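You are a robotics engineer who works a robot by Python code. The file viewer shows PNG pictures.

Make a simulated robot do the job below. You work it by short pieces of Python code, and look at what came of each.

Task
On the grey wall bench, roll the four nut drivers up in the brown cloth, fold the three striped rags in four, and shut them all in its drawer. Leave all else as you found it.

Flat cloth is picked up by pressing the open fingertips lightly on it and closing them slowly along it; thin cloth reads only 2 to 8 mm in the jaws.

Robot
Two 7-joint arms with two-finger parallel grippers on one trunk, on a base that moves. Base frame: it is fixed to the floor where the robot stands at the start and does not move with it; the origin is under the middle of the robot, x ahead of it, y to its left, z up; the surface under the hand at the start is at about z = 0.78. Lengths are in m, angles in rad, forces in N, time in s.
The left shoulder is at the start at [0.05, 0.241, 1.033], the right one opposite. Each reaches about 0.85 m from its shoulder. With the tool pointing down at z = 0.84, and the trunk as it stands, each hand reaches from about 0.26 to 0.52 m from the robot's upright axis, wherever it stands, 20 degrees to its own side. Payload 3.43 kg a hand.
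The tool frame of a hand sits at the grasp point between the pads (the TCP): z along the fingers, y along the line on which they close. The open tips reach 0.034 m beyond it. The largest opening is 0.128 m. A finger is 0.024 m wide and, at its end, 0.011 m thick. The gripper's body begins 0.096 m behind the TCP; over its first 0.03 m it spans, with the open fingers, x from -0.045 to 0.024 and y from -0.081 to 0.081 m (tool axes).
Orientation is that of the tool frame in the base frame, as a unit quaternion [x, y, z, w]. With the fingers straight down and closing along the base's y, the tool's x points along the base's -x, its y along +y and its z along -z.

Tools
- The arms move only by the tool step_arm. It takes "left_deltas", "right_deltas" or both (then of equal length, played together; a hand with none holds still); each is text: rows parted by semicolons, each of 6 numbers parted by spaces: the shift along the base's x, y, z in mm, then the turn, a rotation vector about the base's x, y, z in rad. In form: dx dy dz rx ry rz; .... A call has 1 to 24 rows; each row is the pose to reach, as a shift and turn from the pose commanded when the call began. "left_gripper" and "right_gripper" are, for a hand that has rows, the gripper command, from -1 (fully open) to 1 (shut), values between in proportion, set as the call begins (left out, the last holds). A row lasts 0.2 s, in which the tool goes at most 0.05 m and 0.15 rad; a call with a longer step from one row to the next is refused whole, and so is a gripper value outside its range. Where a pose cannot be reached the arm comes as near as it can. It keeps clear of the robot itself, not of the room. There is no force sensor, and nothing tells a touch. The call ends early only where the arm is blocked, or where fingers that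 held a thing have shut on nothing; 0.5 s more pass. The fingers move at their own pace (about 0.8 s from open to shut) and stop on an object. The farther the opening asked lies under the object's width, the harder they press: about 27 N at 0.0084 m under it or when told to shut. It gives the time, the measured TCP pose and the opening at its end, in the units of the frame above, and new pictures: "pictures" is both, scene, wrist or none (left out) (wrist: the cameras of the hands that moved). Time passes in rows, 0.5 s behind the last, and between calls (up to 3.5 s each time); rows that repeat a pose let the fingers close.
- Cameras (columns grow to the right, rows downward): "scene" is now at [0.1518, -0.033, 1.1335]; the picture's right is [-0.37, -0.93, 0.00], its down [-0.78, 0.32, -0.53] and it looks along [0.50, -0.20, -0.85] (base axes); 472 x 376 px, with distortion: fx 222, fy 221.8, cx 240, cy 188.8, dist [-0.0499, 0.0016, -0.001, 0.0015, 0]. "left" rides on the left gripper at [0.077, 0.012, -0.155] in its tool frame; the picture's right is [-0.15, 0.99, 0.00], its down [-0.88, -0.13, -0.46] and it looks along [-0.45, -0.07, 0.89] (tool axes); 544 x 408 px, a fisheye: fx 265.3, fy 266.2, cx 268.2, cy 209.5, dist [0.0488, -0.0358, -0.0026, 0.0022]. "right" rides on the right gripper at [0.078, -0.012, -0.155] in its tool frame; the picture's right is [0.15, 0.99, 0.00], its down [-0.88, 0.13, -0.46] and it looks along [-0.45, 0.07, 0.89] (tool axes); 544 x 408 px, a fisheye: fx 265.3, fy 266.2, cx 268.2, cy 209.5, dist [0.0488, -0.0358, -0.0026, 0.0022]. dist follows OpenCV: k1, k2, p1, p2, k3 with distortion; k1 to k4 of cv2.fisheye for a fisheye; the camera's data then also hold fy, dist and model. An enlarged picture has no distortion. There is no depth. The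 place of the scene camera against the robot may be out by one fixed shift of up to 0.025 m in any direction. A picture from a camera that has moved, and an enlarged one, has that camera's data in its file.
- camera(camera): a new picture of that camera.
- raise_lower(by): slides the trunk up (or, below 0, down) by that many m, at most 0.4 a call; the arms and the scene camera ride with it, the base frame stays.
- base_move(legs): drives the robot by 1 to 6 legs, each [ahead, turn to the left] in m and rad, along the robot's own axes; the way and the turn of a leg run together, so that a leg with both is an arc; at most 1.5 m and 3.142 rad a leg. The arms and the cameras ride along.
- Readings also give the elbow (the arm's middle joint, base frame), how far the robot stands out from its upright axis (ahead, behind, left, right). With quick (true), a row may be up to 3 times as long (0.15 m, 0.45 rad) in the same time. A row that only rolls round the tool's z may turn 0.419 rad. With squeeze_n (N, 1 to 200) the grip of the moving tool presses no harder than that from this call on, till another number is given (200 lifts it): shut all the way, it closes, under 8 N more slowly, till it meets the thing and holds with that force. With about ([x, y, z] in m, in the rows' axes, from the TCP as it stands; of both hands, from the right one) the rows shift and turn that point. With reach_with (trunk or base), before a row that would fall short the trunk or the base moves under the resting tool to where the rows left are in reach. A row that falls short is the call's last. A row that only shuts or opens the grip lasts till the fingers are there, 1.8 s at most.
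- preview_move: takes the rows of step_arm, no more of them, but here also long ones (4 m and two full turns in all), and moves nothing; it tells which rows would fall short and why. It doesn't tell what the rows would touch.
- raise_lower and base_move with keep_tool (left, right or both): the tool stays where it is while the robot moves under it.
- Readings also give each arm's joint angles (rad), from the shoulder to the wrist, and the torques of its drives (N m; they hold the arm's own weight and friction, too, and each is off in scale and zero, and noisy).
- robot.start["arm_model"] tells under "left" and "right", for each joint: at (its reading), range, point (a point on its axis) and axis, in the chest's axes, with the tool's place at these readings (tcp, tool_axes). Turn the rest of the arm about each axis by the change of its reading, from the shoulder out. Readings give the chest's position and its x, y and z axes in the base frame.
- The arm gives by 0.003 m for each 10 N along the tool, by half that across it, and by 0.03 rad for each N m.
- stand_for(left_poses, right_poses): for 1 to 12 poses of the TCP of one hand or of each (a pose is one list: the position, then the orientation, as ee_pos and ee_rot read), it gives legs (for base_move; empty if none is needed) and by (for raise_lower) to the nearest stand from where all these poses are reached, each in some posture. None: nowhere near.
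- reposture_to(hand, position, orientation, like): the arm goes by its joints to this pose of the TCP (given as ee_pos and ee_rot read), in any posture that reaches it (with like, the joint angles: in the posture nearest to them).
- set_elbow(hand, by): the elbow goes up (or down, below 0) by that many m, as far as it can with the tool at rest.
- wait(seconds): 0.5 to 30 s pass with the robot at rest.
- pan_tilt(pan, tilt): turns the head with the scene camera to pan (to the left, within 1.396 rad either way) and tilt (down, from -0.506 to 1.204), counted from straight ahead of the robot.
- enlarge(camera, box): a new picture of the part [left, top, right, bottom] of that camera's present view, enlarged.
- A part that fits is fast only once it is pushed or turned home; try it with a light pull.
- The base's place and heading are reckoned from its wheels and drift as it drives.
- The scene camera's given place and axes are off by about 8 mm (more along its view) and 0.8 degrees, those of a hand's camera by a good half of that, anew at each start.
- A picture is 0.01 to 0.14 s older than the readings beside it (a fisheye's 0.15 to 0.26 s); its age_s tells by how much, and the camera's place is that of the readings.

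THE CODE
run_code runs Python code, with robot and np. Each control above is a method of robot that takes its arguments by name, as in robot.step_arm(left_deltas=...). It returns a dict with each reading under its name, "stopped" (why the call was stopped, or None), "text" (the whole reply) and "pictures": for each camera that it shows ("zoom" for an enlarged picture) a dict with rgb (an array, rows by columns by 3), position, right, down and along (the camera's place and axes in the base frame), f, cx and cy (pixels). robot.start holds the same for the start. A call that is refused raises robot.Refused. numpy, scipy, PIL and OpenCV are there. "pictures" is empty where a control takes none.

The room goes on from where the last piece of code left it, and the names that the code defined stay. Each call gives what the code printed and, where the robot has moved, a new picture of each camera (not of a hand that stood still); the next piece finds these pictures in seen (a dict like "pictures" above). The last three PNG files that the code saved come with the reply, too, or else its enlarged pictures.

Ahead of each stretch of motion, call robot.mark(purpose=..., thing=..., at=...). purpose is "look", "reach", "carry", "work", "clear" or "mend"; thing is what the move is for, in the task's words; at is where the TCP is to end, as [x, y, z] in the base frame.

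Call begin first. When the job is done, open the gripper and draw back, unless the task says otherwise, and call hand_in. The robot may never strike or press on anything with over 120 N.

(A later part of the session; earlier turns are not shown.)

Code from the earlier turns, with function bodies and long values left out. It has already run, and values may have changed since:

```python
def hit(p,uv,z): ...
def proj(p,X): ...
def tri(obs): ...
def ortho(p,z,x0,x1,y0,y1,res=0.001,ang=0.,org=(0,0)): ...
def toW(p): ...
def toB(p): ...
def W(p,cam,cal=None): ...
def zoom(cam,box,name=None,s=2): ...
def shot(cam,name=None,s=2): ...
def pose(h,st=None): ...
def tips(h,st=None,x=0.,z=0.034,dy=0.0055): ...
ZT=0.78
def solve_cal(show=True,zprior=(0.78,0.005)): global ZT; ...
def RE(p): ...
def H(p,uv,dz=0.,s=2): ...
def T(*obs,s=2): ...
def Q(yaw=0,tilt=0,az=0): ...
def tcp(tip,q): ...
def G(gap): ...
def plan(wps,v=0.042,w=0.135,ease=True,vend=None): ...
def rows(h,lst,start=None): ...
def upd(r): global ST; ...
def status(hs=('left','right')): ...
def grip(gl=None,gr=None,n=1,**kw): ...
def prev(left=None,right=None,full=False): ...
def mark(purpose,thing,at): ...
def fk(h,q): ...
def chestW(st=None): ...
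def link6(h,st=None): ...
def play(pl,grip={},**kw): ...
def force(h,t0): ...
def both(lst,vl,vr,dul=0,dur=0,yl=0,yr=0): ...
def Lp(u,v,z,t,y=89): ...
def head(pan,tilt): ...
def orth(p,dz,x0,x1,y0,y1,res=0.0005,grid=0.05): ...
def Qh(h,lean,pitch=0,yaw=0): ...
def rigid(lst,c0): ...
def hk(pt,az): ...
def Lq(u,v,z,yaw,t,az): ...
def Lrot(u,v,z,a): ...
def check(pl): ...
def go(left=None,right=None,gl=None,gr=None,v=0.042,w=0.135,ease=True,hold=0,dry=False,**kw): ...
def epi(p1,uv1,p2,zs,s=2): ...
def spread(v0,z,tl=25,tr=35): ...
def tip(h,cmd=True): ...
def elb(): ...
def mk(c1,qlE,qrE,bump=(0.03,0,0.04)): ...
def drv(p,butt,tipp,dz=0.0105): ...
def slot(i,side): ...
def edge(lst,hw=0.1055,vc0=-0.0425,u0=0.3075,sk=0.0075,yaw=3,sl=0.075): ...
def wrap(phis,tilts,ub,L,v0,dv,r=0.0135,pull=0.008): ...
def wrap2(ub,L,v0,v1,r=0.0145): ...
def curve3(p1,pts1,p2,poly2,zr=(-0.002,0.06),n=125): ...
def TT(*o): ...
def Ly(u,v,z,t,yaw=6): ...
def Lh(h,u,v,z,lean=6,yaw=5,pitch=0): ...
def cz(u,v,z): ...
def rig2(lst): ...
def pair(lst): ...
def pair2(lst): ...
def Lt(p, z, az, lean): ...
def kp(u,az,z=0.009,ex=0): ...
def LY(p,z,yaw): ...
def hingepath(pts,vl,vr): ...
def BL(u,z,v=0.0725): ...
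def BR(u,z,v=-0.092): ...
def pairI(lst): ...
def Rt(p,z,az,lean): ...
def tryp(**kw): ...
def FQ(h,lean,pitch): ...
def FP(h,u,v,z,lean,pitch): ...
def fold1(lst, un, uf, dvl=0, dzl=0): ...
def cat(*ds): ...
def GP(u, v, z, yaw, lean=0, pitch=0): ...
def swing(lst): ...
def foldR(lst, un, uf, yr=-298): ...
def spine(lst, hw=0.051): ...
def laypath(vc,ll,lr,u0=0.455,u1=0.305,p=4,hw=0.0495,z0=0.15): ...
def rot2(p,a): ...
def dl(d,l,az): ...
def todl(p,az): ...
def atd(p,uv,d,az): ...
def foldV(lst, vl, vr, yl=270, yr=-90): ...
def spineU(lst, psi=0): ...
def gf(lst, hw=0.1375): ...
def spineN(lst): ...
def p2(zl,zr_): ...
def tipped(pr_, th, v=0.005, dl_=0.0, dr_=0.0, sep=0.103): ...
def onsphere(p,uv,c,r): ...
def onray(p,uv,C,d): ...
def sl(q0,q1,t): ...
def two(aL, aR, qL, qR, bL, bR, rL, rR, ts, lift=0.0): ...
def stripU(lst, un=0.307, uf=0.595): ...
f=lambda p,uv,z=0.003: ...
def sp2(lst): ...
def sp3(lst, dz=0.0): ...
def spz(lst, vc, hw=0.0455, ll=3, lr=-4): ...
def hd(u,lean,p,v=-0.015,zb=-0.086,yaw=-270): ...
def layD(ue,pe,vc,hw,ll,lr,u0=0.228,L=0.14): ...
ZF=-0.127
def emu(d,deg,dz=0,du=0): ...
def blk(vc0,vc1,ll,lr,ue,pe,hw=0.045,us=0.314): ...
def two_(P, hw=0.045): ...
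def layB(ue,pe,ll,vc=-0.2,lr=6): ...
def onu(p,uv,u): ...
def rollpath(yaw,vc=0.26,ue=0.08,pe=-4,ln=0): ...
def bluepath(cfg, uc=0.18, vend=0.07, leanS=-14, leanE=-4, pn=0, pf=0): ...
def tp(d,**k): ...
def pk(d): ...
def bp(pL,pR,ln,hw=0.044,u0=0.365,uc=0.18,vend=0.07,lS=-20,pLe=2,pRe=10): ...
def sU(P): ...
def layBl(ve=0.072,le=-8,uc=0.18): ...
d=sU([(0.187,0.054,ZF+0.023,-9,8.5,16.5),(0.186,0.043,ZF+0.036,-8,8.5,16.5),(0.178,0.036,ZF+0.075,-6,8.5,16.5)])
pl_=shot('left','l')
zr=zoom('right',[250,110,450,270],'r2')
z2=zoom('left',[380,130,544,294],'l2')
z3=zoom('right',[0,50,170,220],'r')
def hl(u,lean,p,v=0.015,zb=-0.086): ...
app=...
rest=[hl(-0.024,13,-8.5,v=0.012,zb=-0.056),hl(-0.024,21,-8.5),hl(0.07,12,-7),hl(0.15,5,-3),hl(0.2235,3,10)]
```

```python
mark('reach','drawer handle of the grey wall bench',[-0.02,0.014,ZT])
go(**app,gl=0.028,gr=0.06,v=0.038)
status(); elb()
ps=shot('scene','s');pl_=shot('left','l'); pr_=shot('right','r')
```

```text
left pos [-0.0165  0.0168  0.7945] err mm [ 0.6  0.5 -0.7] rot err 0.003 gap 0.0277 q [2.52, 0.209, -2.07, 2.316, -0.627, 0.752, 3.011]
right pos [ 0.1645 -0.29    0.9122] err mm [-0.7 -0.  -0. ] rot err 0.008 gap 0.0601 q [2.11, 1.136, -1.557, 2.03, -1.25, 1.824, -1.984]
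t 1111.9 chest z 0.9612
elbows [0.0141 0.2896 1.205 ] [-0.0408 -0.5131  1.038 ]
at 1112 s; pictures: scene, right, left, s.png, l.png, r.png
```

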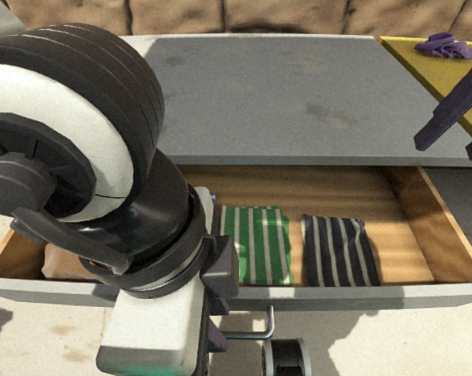

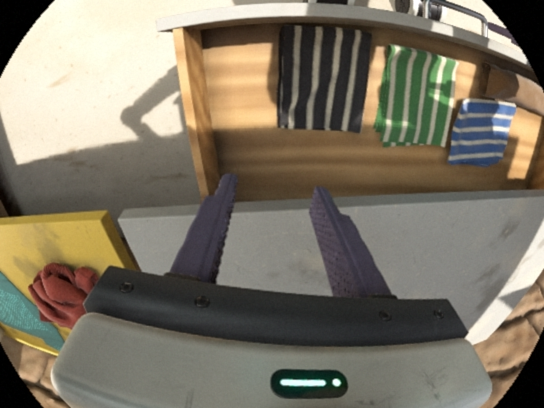

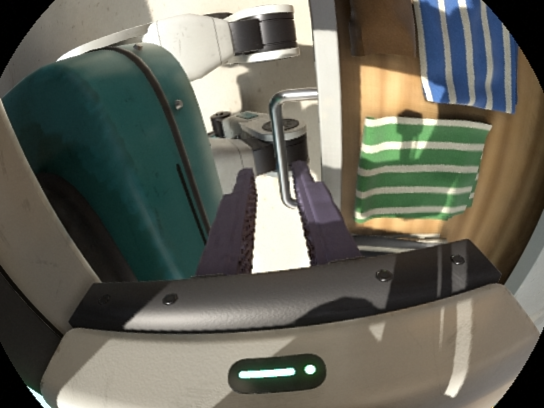

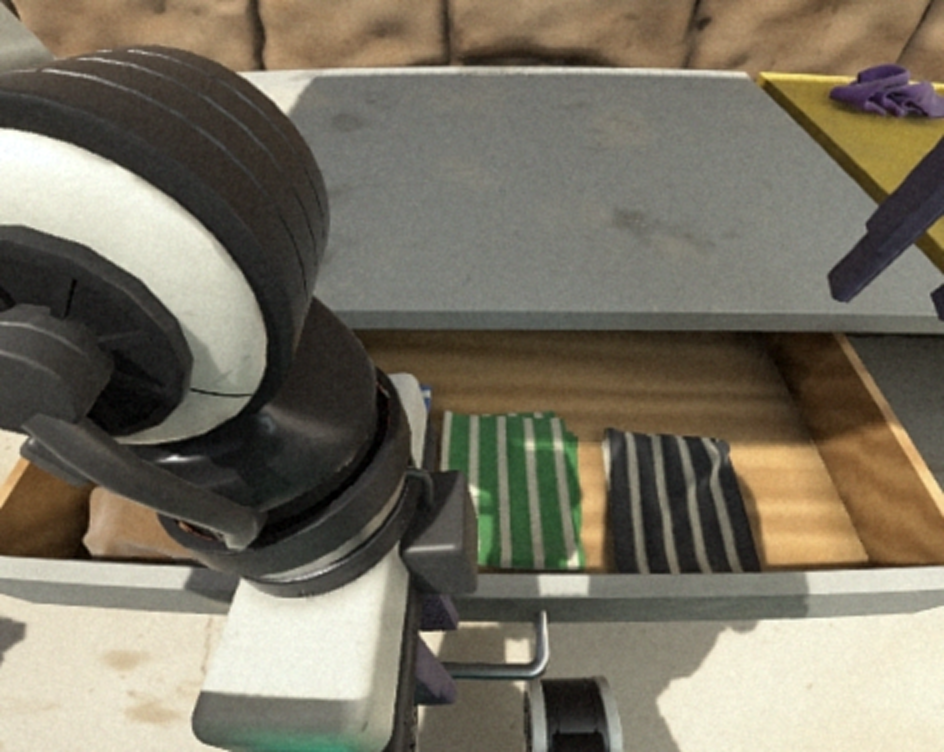

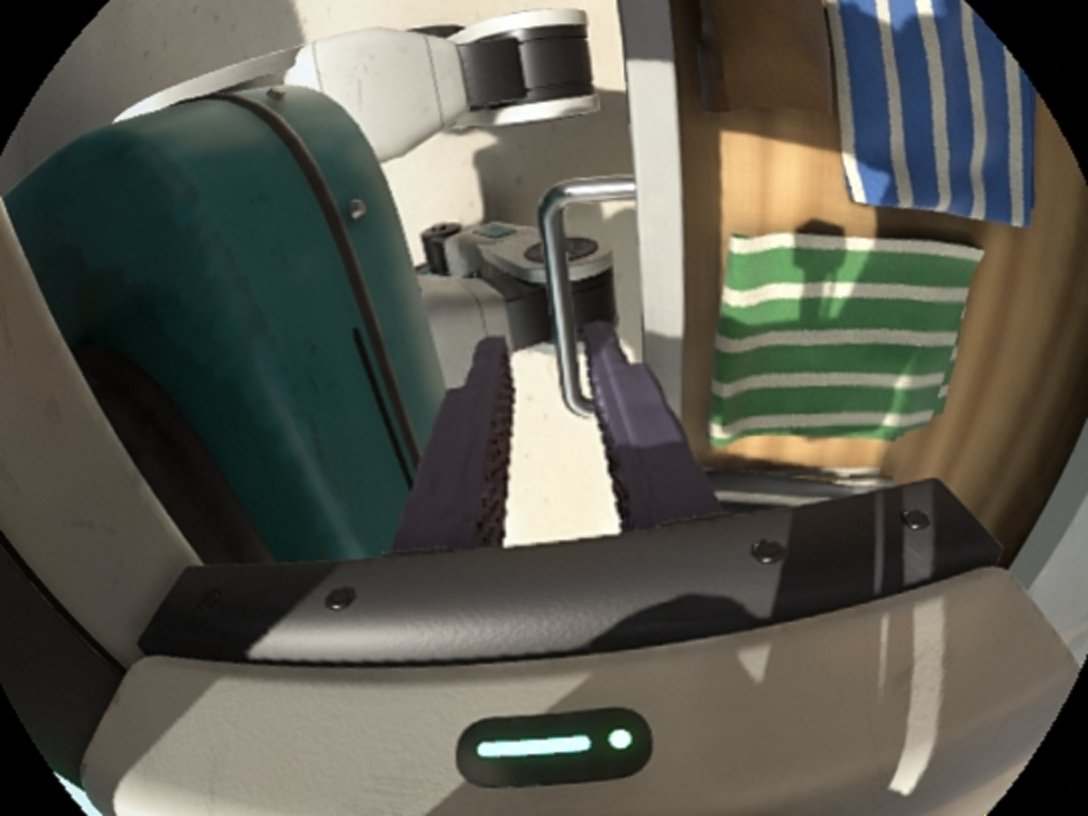

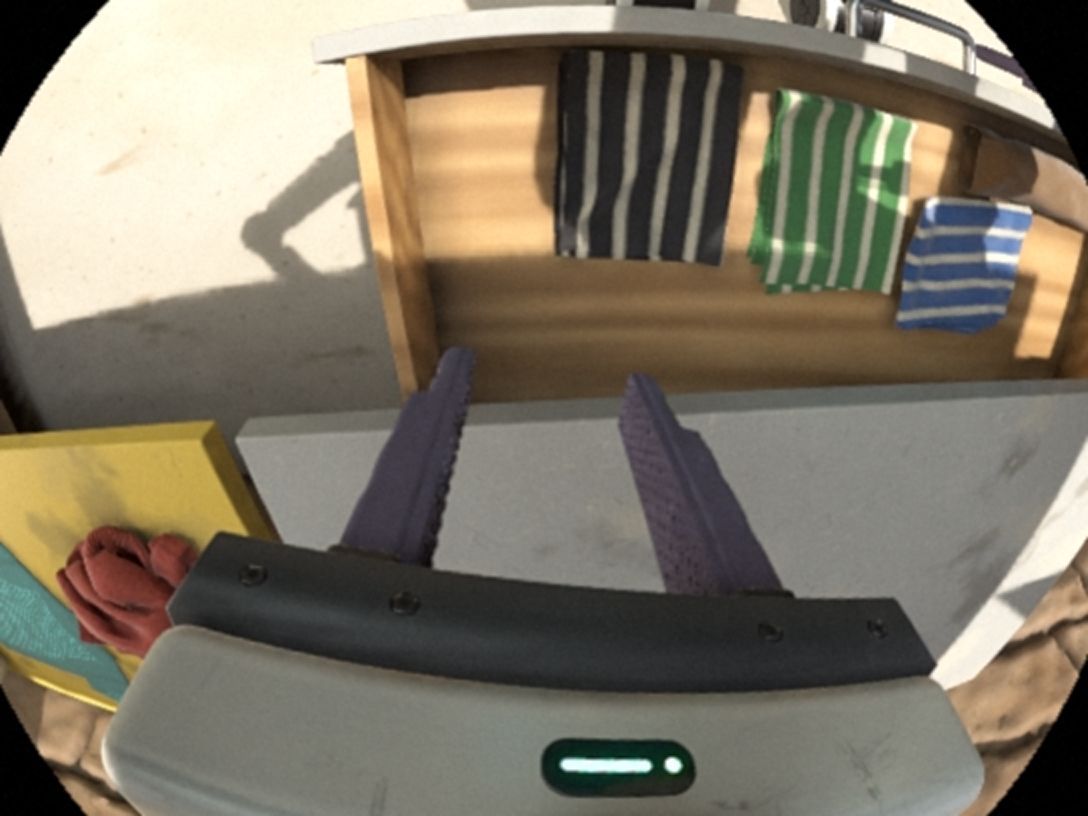

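```python
print('bar',[f(pl_,uv,-0.086) for uv in [(552,230),(560,300),(570,380)]])
print('panel outer top',[f(pl_,uv,-0.027) for uv in [(627,60),(636,190),(643,340)]],'inner',[f(pl_,uv,-0.027) for uv in [(674,60),(682,190),(684,340)]])
print('right cam: panel inner top',[f(pr_,uv,-0.027) for uv in [(350,58),(560,35),(800,58)]],'bench edge top',[f(pr_,uv,0) for uv in [(245,437),(520,422),(900,400)]])
z1=zoom('right',[270,15,544,185],'r'); z2=zoom('left',[335,0,544,130],'l')
```

```text
bar [array([-0.0266,  0.0421]), array([-0.0273,  0.0064]), array([-0.0275, -0.0402])]
panel outer top [array([0.0142, 0.1139]), array([0.0131, 0.0703]), array([0.0123, 0.013 ])] inner [array([0.0289, 0.113 ]), array([0.0285, 0.0695]), array([0.028 , 0.0124])]
right cam: panel inner top [array([ 0.0305, -0.3844]), array([ 0.0315, -0.2718]), array([ 0.0365, -0.135 ])] bench edge top [array([ 0.2555, -0.5057]), array([ 0.257 , -0.3087]), array([ 0.2583, -0.0279])]
at 1112 s; pictures: r.png, l.png
```

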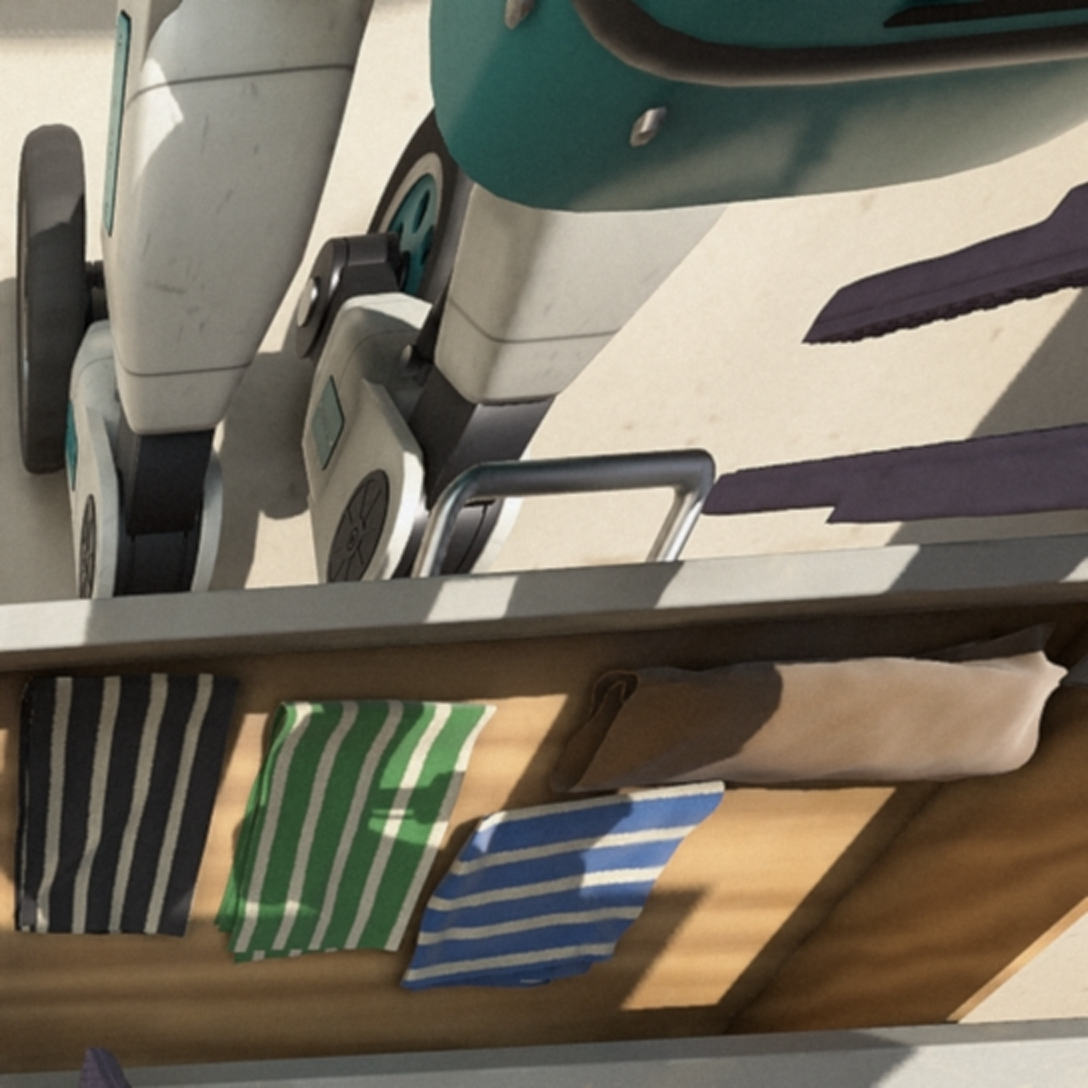

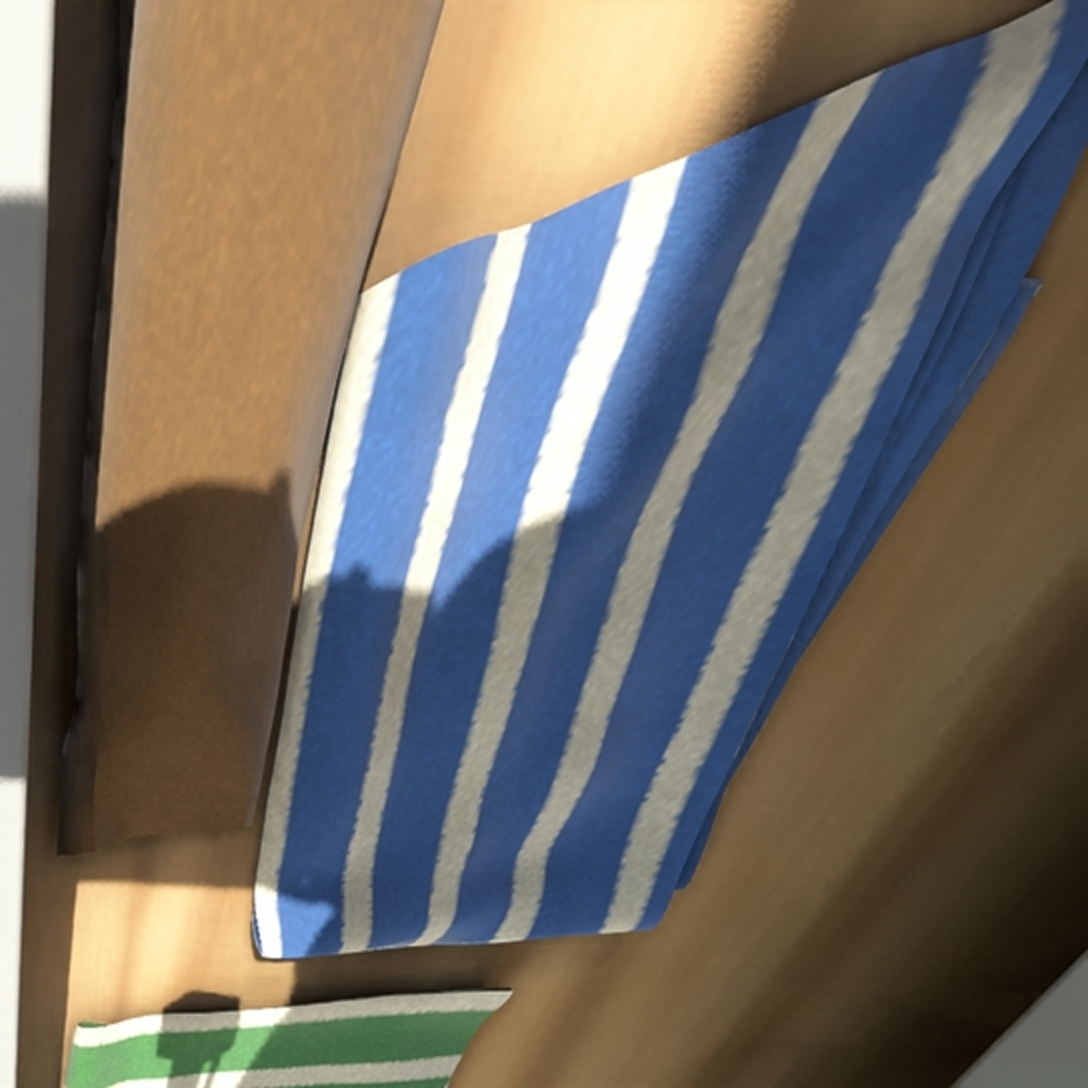

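```python
z3=zoom('left',[485,15,535,75],'l'); z4=zoom('right',[462,140,522,180],'r')
print([f(z2,uv,ZF+0.003) for uv in [(1035,282),(1000,340),(960,405)]])
```

```text
[array([0.2607, 0.1715]), array([0.2606, 0.1637]), array([0.2602, 0.1542])]
at 1112 s; pictures: l.png, r.png
```

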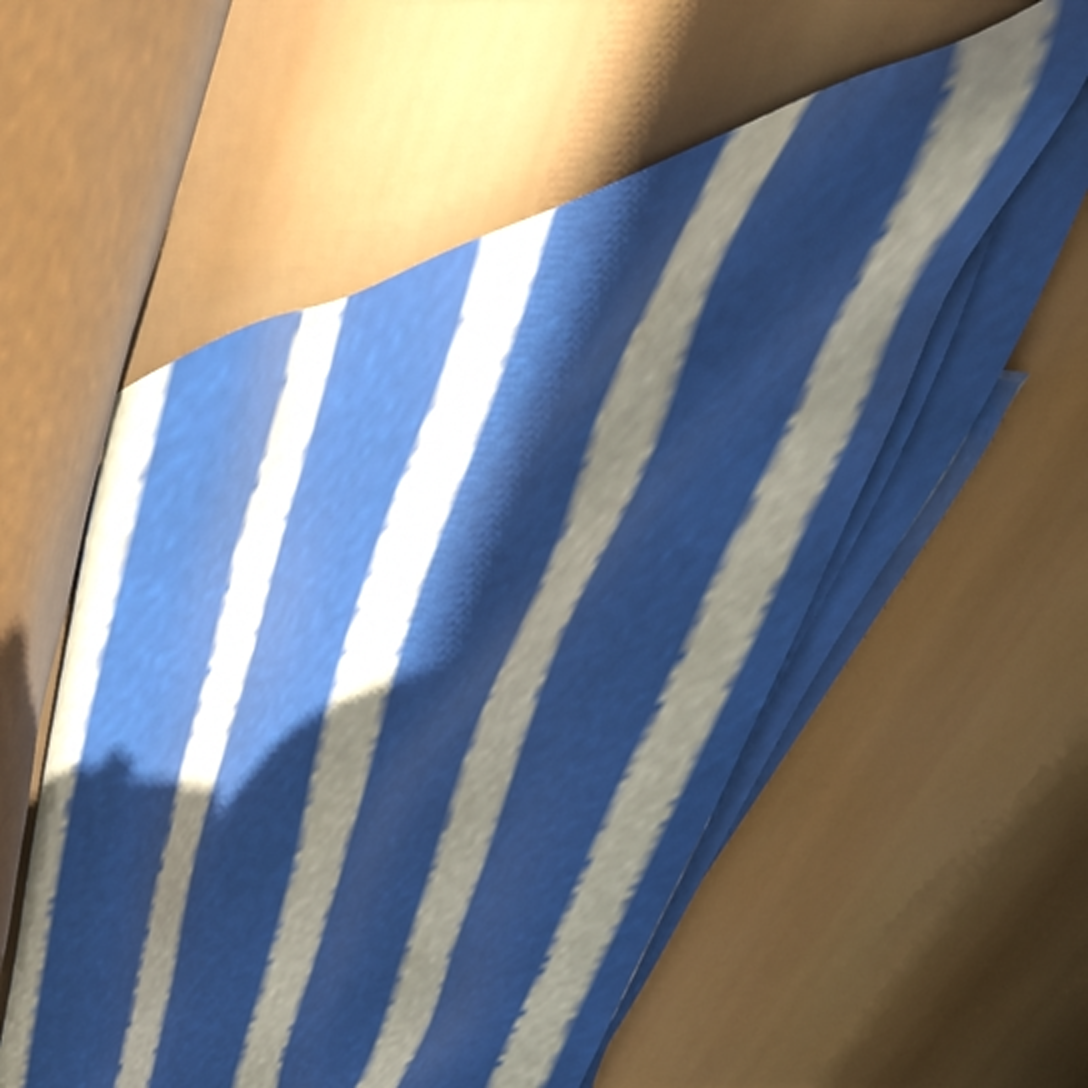

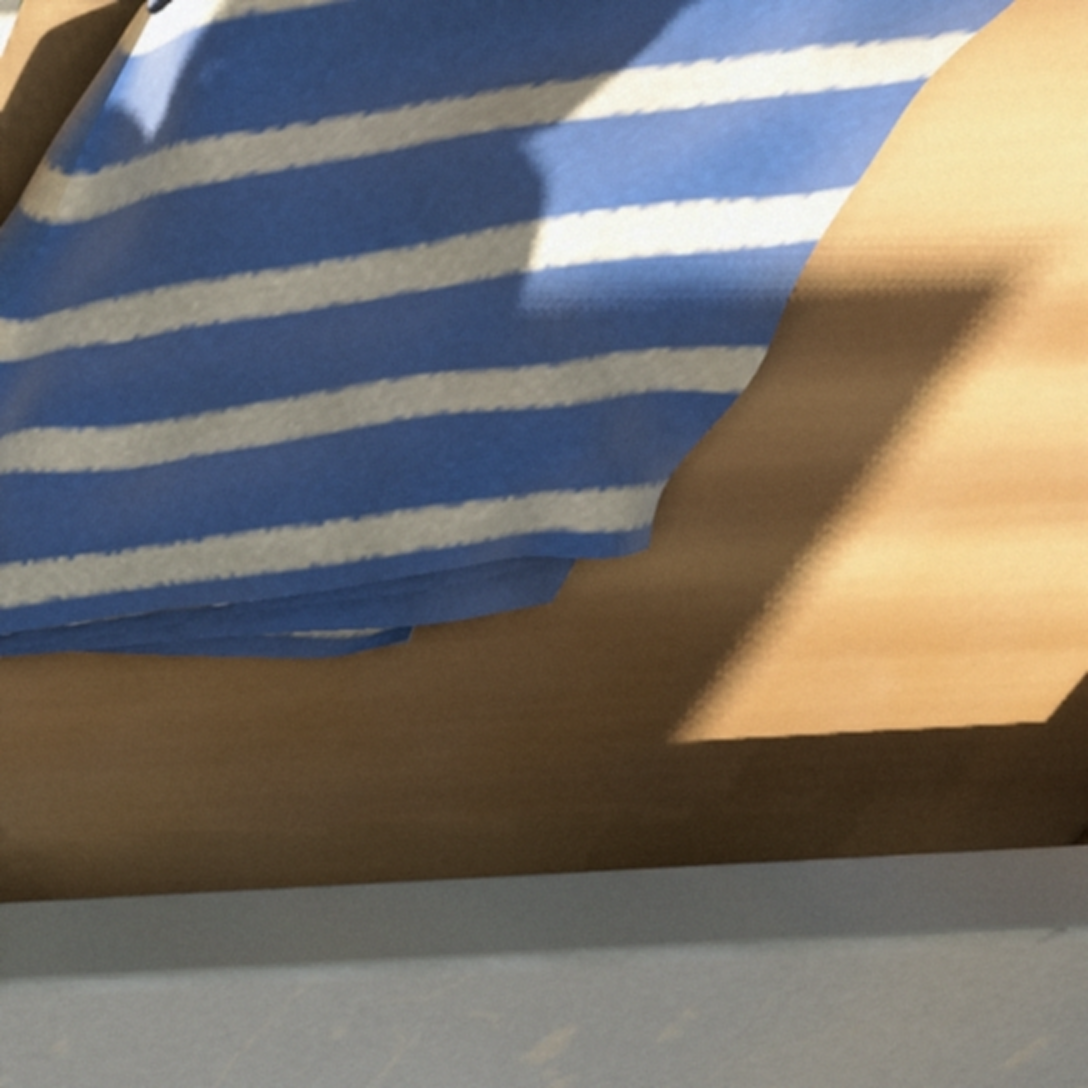

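```python
d=dict(left=[hl(-0.0255,13,-8.5,v=0.012,zb=-0.056),hl(-0.0255,21,-8.5)])
print(tp(d,v=0.02))
mark('reach','drawer handle of the grey wall bench',[-0.0255,0.015,ZT-0.086])
go(**d,v=0.02)
status(['left'])
pl_=shot('left','l')
```

```text
OK
left pos [-0.0226  0.0207  0.7079] err mm [ 0.5 -0.4 -0.4] rot err 0.004 gap 0.0274 q [2.484, 0.01, -2.449, 2.503, -0.628, 0.035, 2.779]
t 1113.6 chest z 0.9613
at 1114 s; pictures: scene, left, l.png
```

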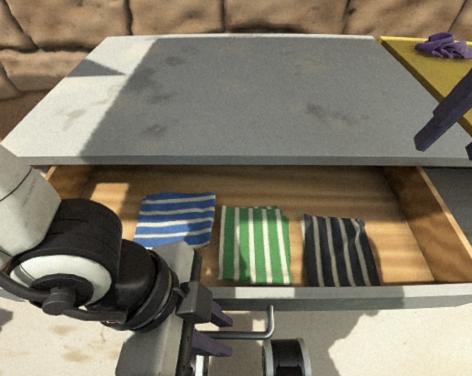

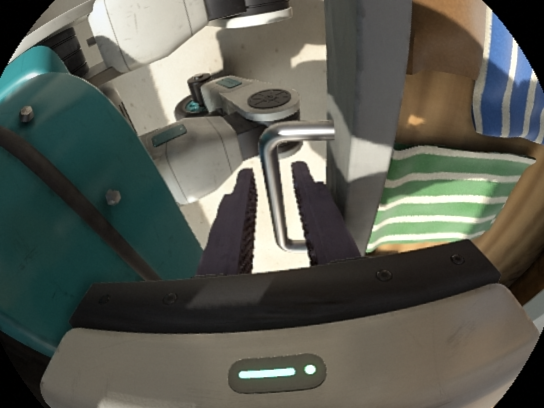

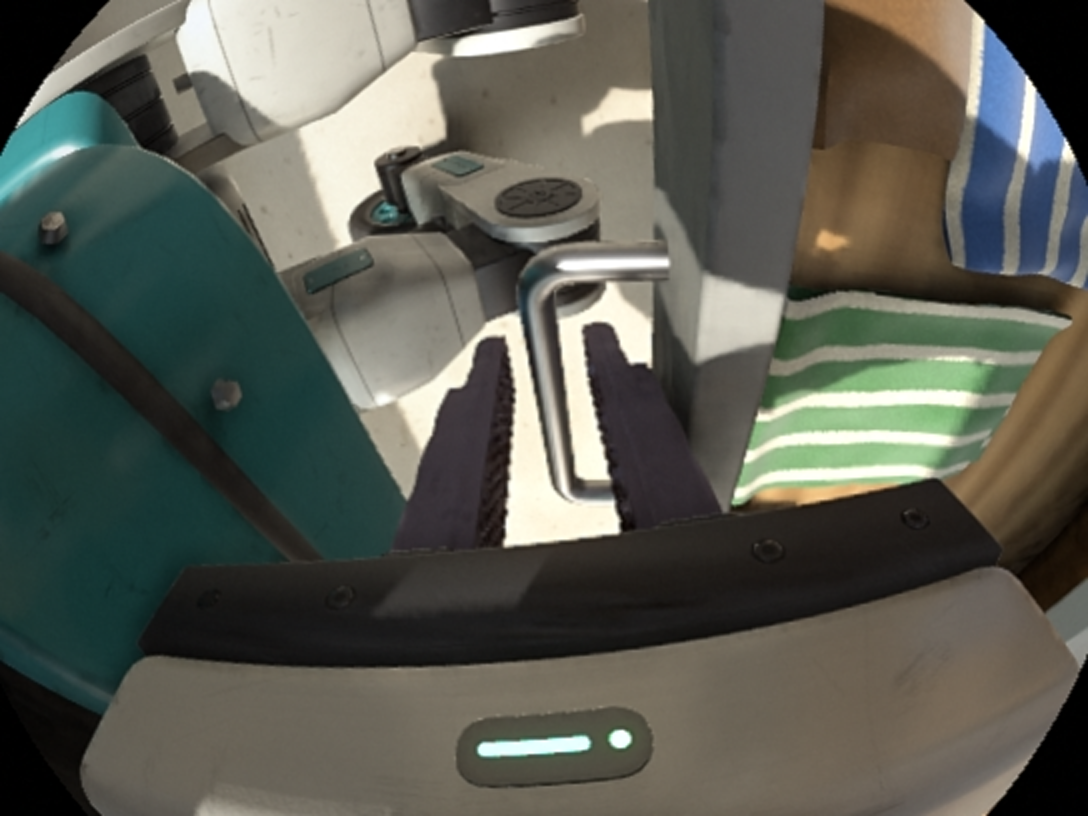

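```python
mark('work','drawer of the grey wall bench',[0.2225,0.015,ZT-0.086])
d=dict(left=[hl(0.0,18.5,-8.3),hl(0.07,12,-7),hl(0.15,5,-3)])
print(tp(d,v=0.014))
grip(gl=0,squeeze_n=15,n=4)
status(['left'])
go(**d,v=[0.009,0.015,0.015])
status(['left'])
ps=shot('scene','s');pl_=shot('left','l'); pr_=shot('right','r')
```

```text
OK
left pos [-0.0223  0.0216  0.7079] err mm [ 0.9  0.5 -0.4] rot err 0.005 gap 0.0119 q [2.485, 0.01, -2.452, 2.506, -0.625, 0.03, 2.779]
t 1115.3 chest z 0.9614
left pos [0.1497 0.0159 0.7097] err mm [-1.2 -0.6  0.2] rot err 0.012 gap 0.0119 q [2.356, -0.072, -2.494, 1.878, -0.503, 0.625, 2.524]
t 1118.5 chest z 0.9617
at 1119 s; pictures: scene, left, s.png, l.png, r.png
```

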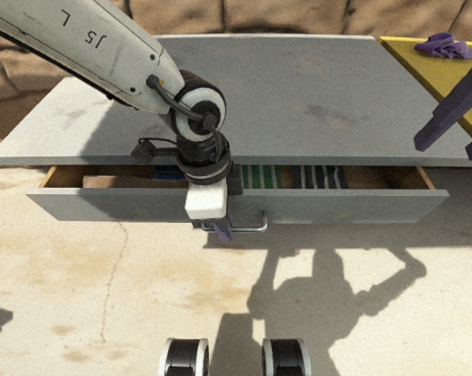

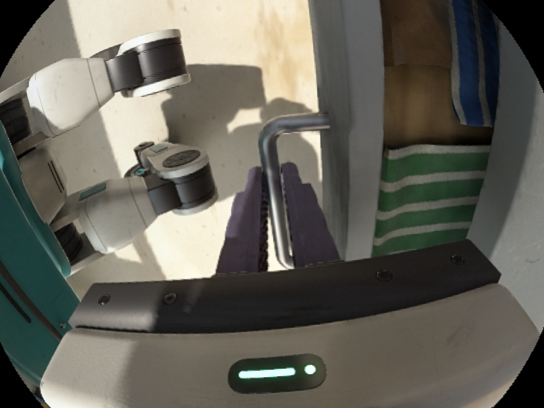

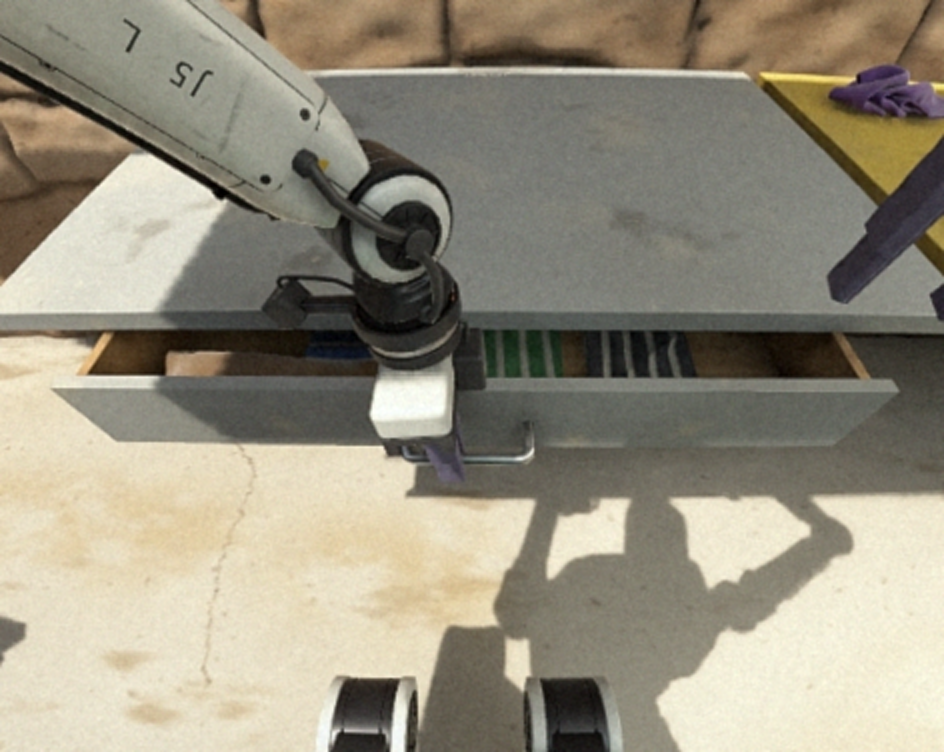

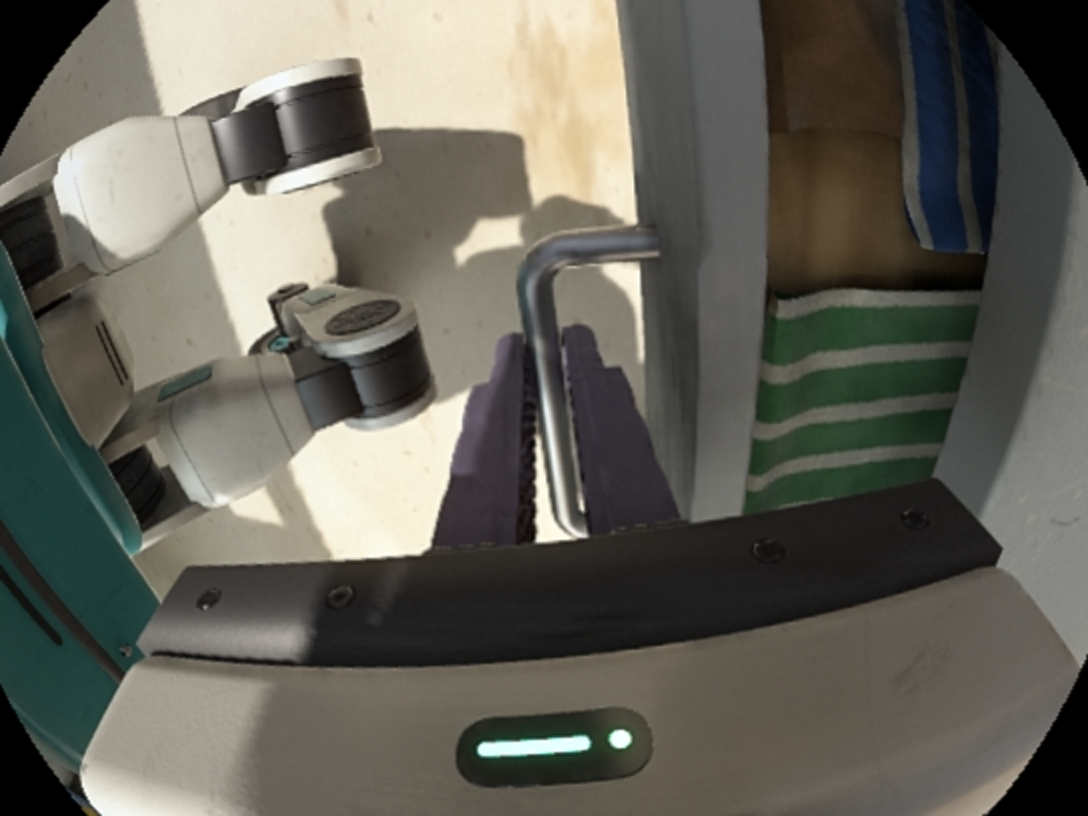

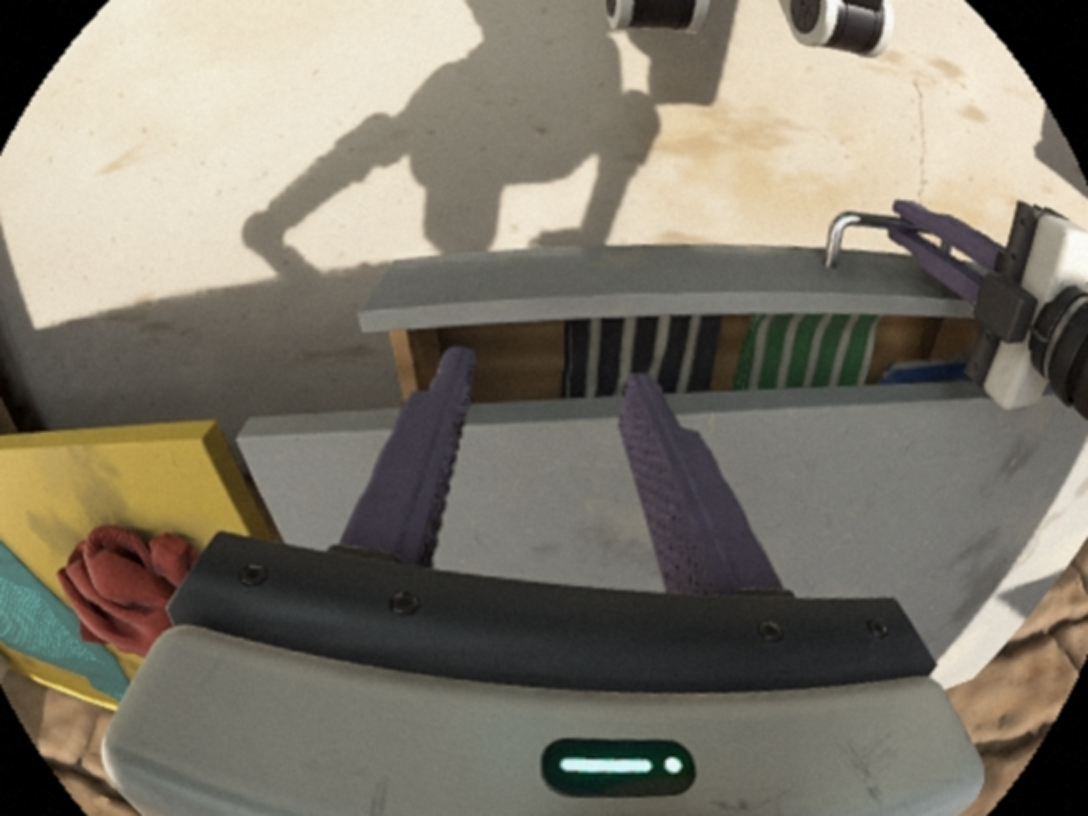

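```python
d=dict(left=[hl(0.195,3.5,6),hl(0.215,3,9.5),hl(0.2245,3,10)])
print(tp(d,v=0.012))
go(**d,v=[0.014,0.009,0.004])
status(['left'])
ps=shot('scene','s');pl_=shot('left','l'); zr=zoom('right',[100,140,340,250],'r')
```

```text
OK
left pos [0.2198 0.0147 0.7094] err mm [-1.8 -1.2  0.1] rot err 0.009 gap 0.0119 q [2.368, -0.171, -2.564, 1.791, -0.672, 0.522, 2.651]
t 1120.7 chest z 0.9618
at 1121 s; pictures: scene, left, s.png, l.png, r.png
```

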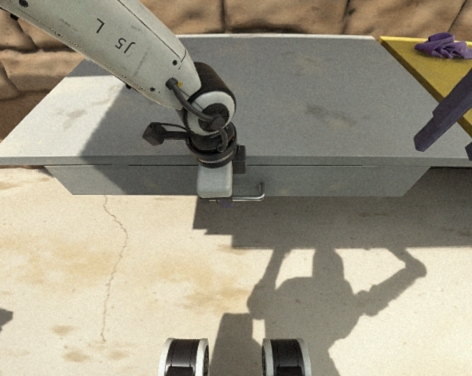

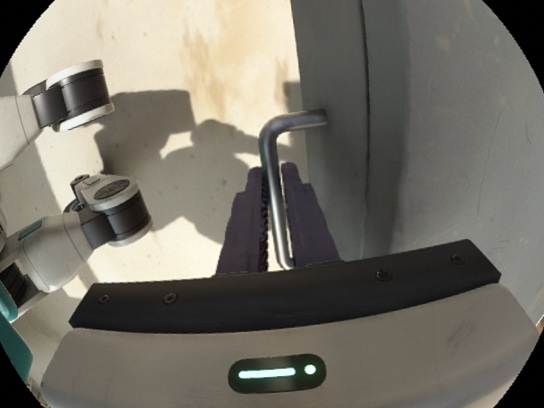

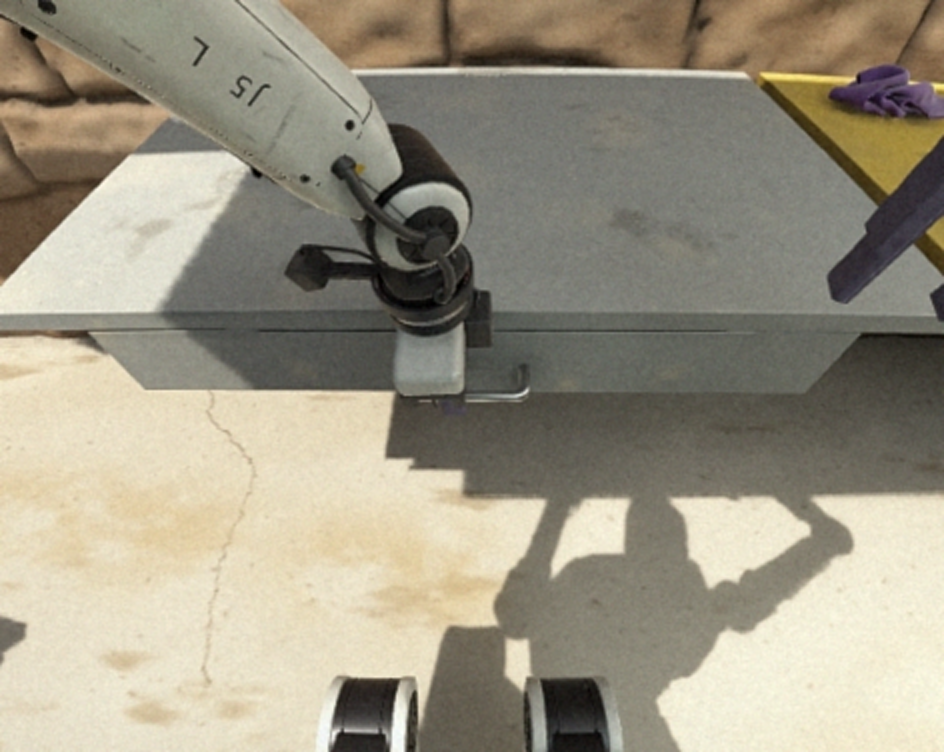

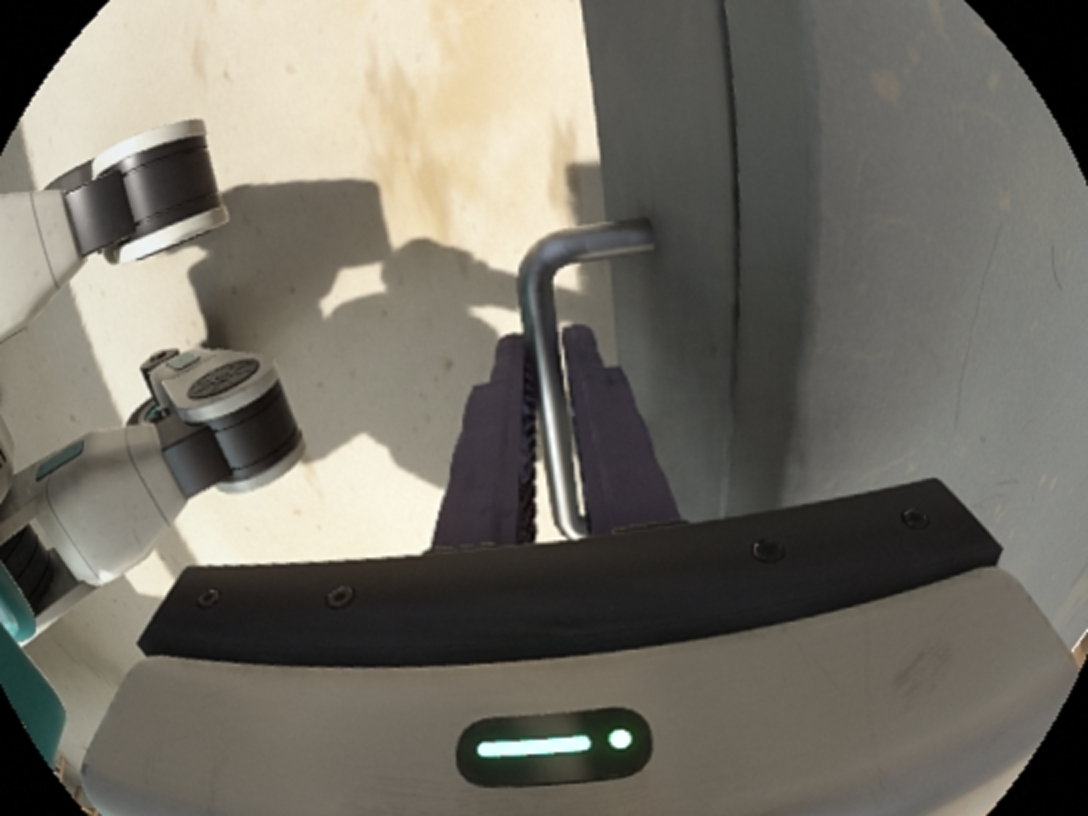

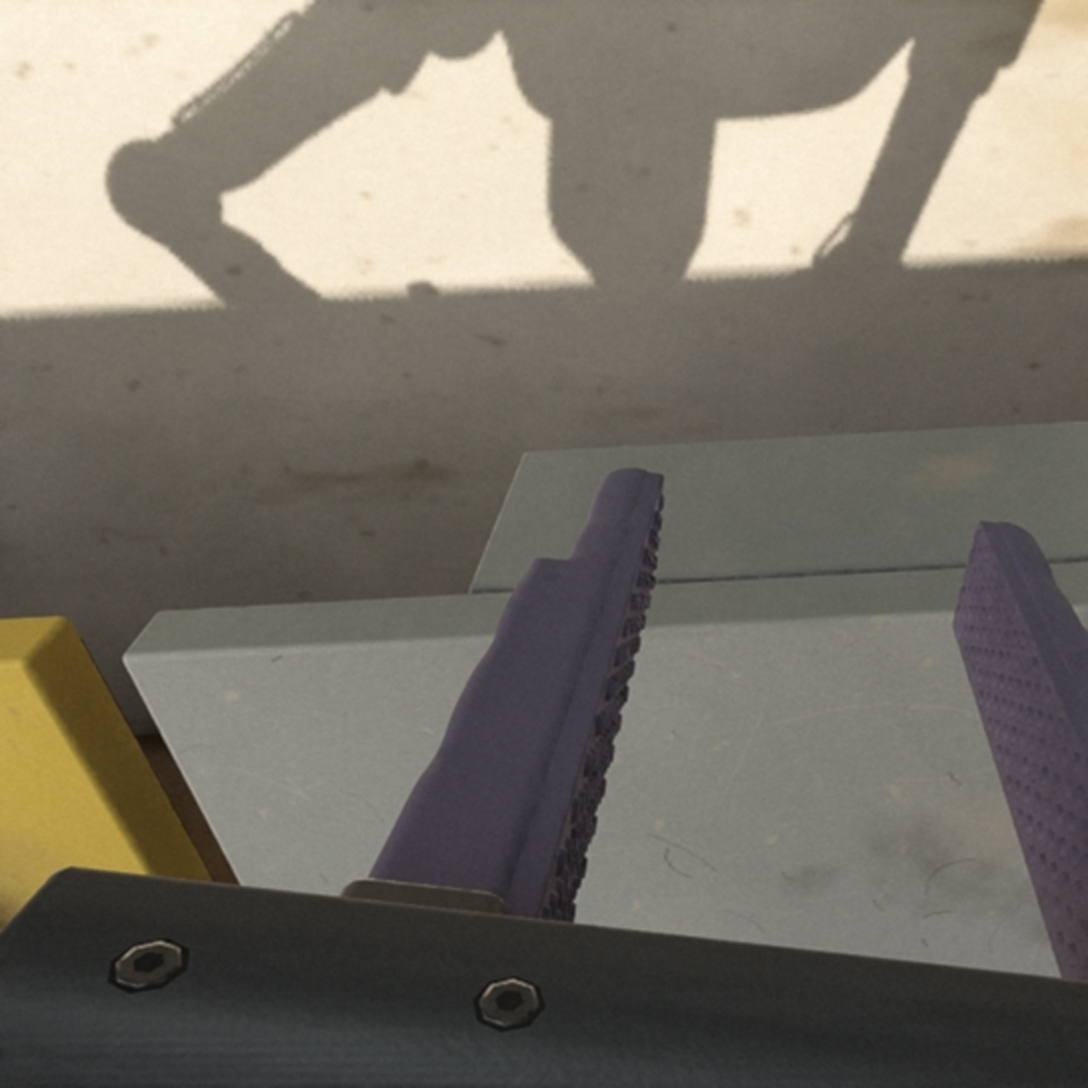

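```python
p0=pose('left')[0].copy(); a=shot('left')
go(left=[hl(0.2275,3,10)],v=0.003,hold=1)
status(['left']); print('advance mm',np.round((pose('left')[0]-p0)*1000,1))
b=shot('left','l')
zs=zoom('scene',[25,140,125,210],'s')
```

```text
left pos [0.2214 0.0148 0.7094] err mm [-3.1 -1.1  0.1] rot err 0.009 gap 0.0119 q [2.354, -0.159, -2.555, 1.784, -0.703, 0.534, 2.67]
t 1121.3 chest z 0.9623
advance mm [1.6 0.  0. ]
at 1121 s; pictures: scene, l.png, s.png
```

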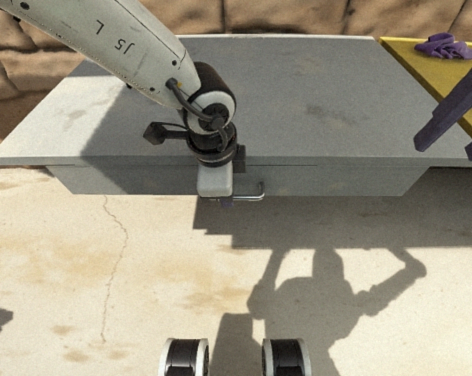

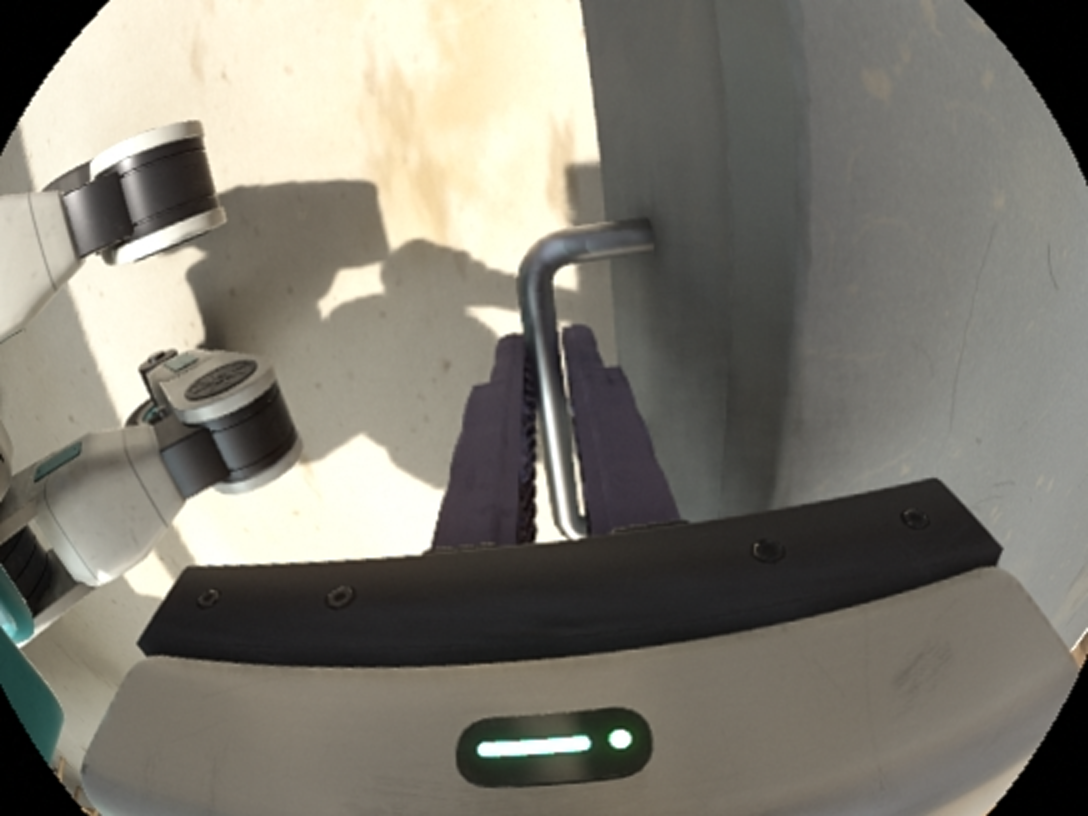

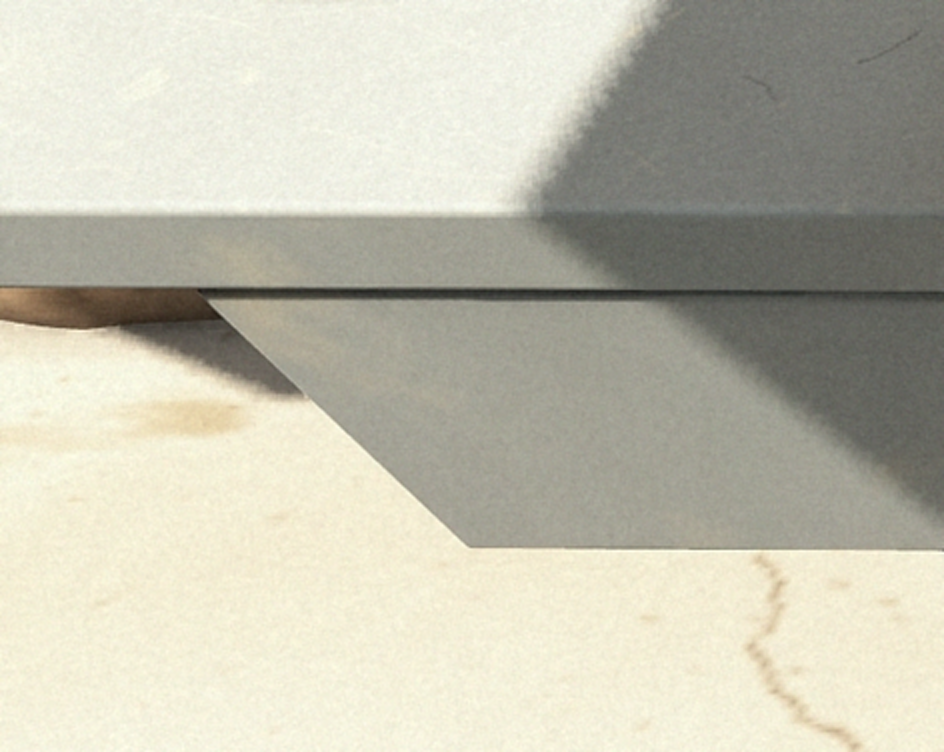

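```python
d1=dict(left=[hl(0.2245,3,10)])
d2=dict(left=[hl(0.2245,3,10,zb=-0.05),hl(0.213,3,9,zb=0.0),GP(0.195,0.06,0.05,268,2,5)])
d3=dict(left=[GP(0.18,0.16,0.09,262,1,2),GP(0.17,0.25,0.11,255,0,0)],right=[GP(0.168,-0.29,0.105,-12,0,8),GP(0.165,-0.29,0.11,-12,0,8)])
print(tp(dict(left=d1['left']+d2['left']+d3['left'])))
mark('clear','drawer of the grey wall bench',[0.17,0.25,ZT+0.11])
go(**d1,gl=0.027,v=0.003,hold=2)
status(['left'])
go(**d2,v=[0.015,0.03,0.04])
go(**d3,gl=0.128,gr=0.128,squeeze_n=200)
status()
ps=shot('scene','s'); zs=zoom('scene',[130,130,340,250],'s2')
```

```text
OK
left pos [0.2224 0.016  0.7093] err mm [0.8 0.1 0. ] rot err 0.007 gap 0.027 q [2.363, -0.162, -2.56, 1.791, -0.709, 0.522, 2.677]
t 1122.2 chest z 0.9623
left pos [0.1707 0.2504 0.9226] err mm [0.7 0.4 0. ] rot err 0.005 gap 0.1282 q [2.555, 0.843, -2.171, 1.869, -0.941, 1.595, 2.147]
right pos [ 0.1602 -0.2905  0.9223] err mm [-0.1 -0.5  0.1] rot err 0.010 gap 0.1282 q [2.128, 1.134, -1.543, 2.025, -1.229, 1.847, -1.979]
t 1126.2 chest z 0.9623
at 1126 s; pictures: scene, right, left, s.png, s2.png
```

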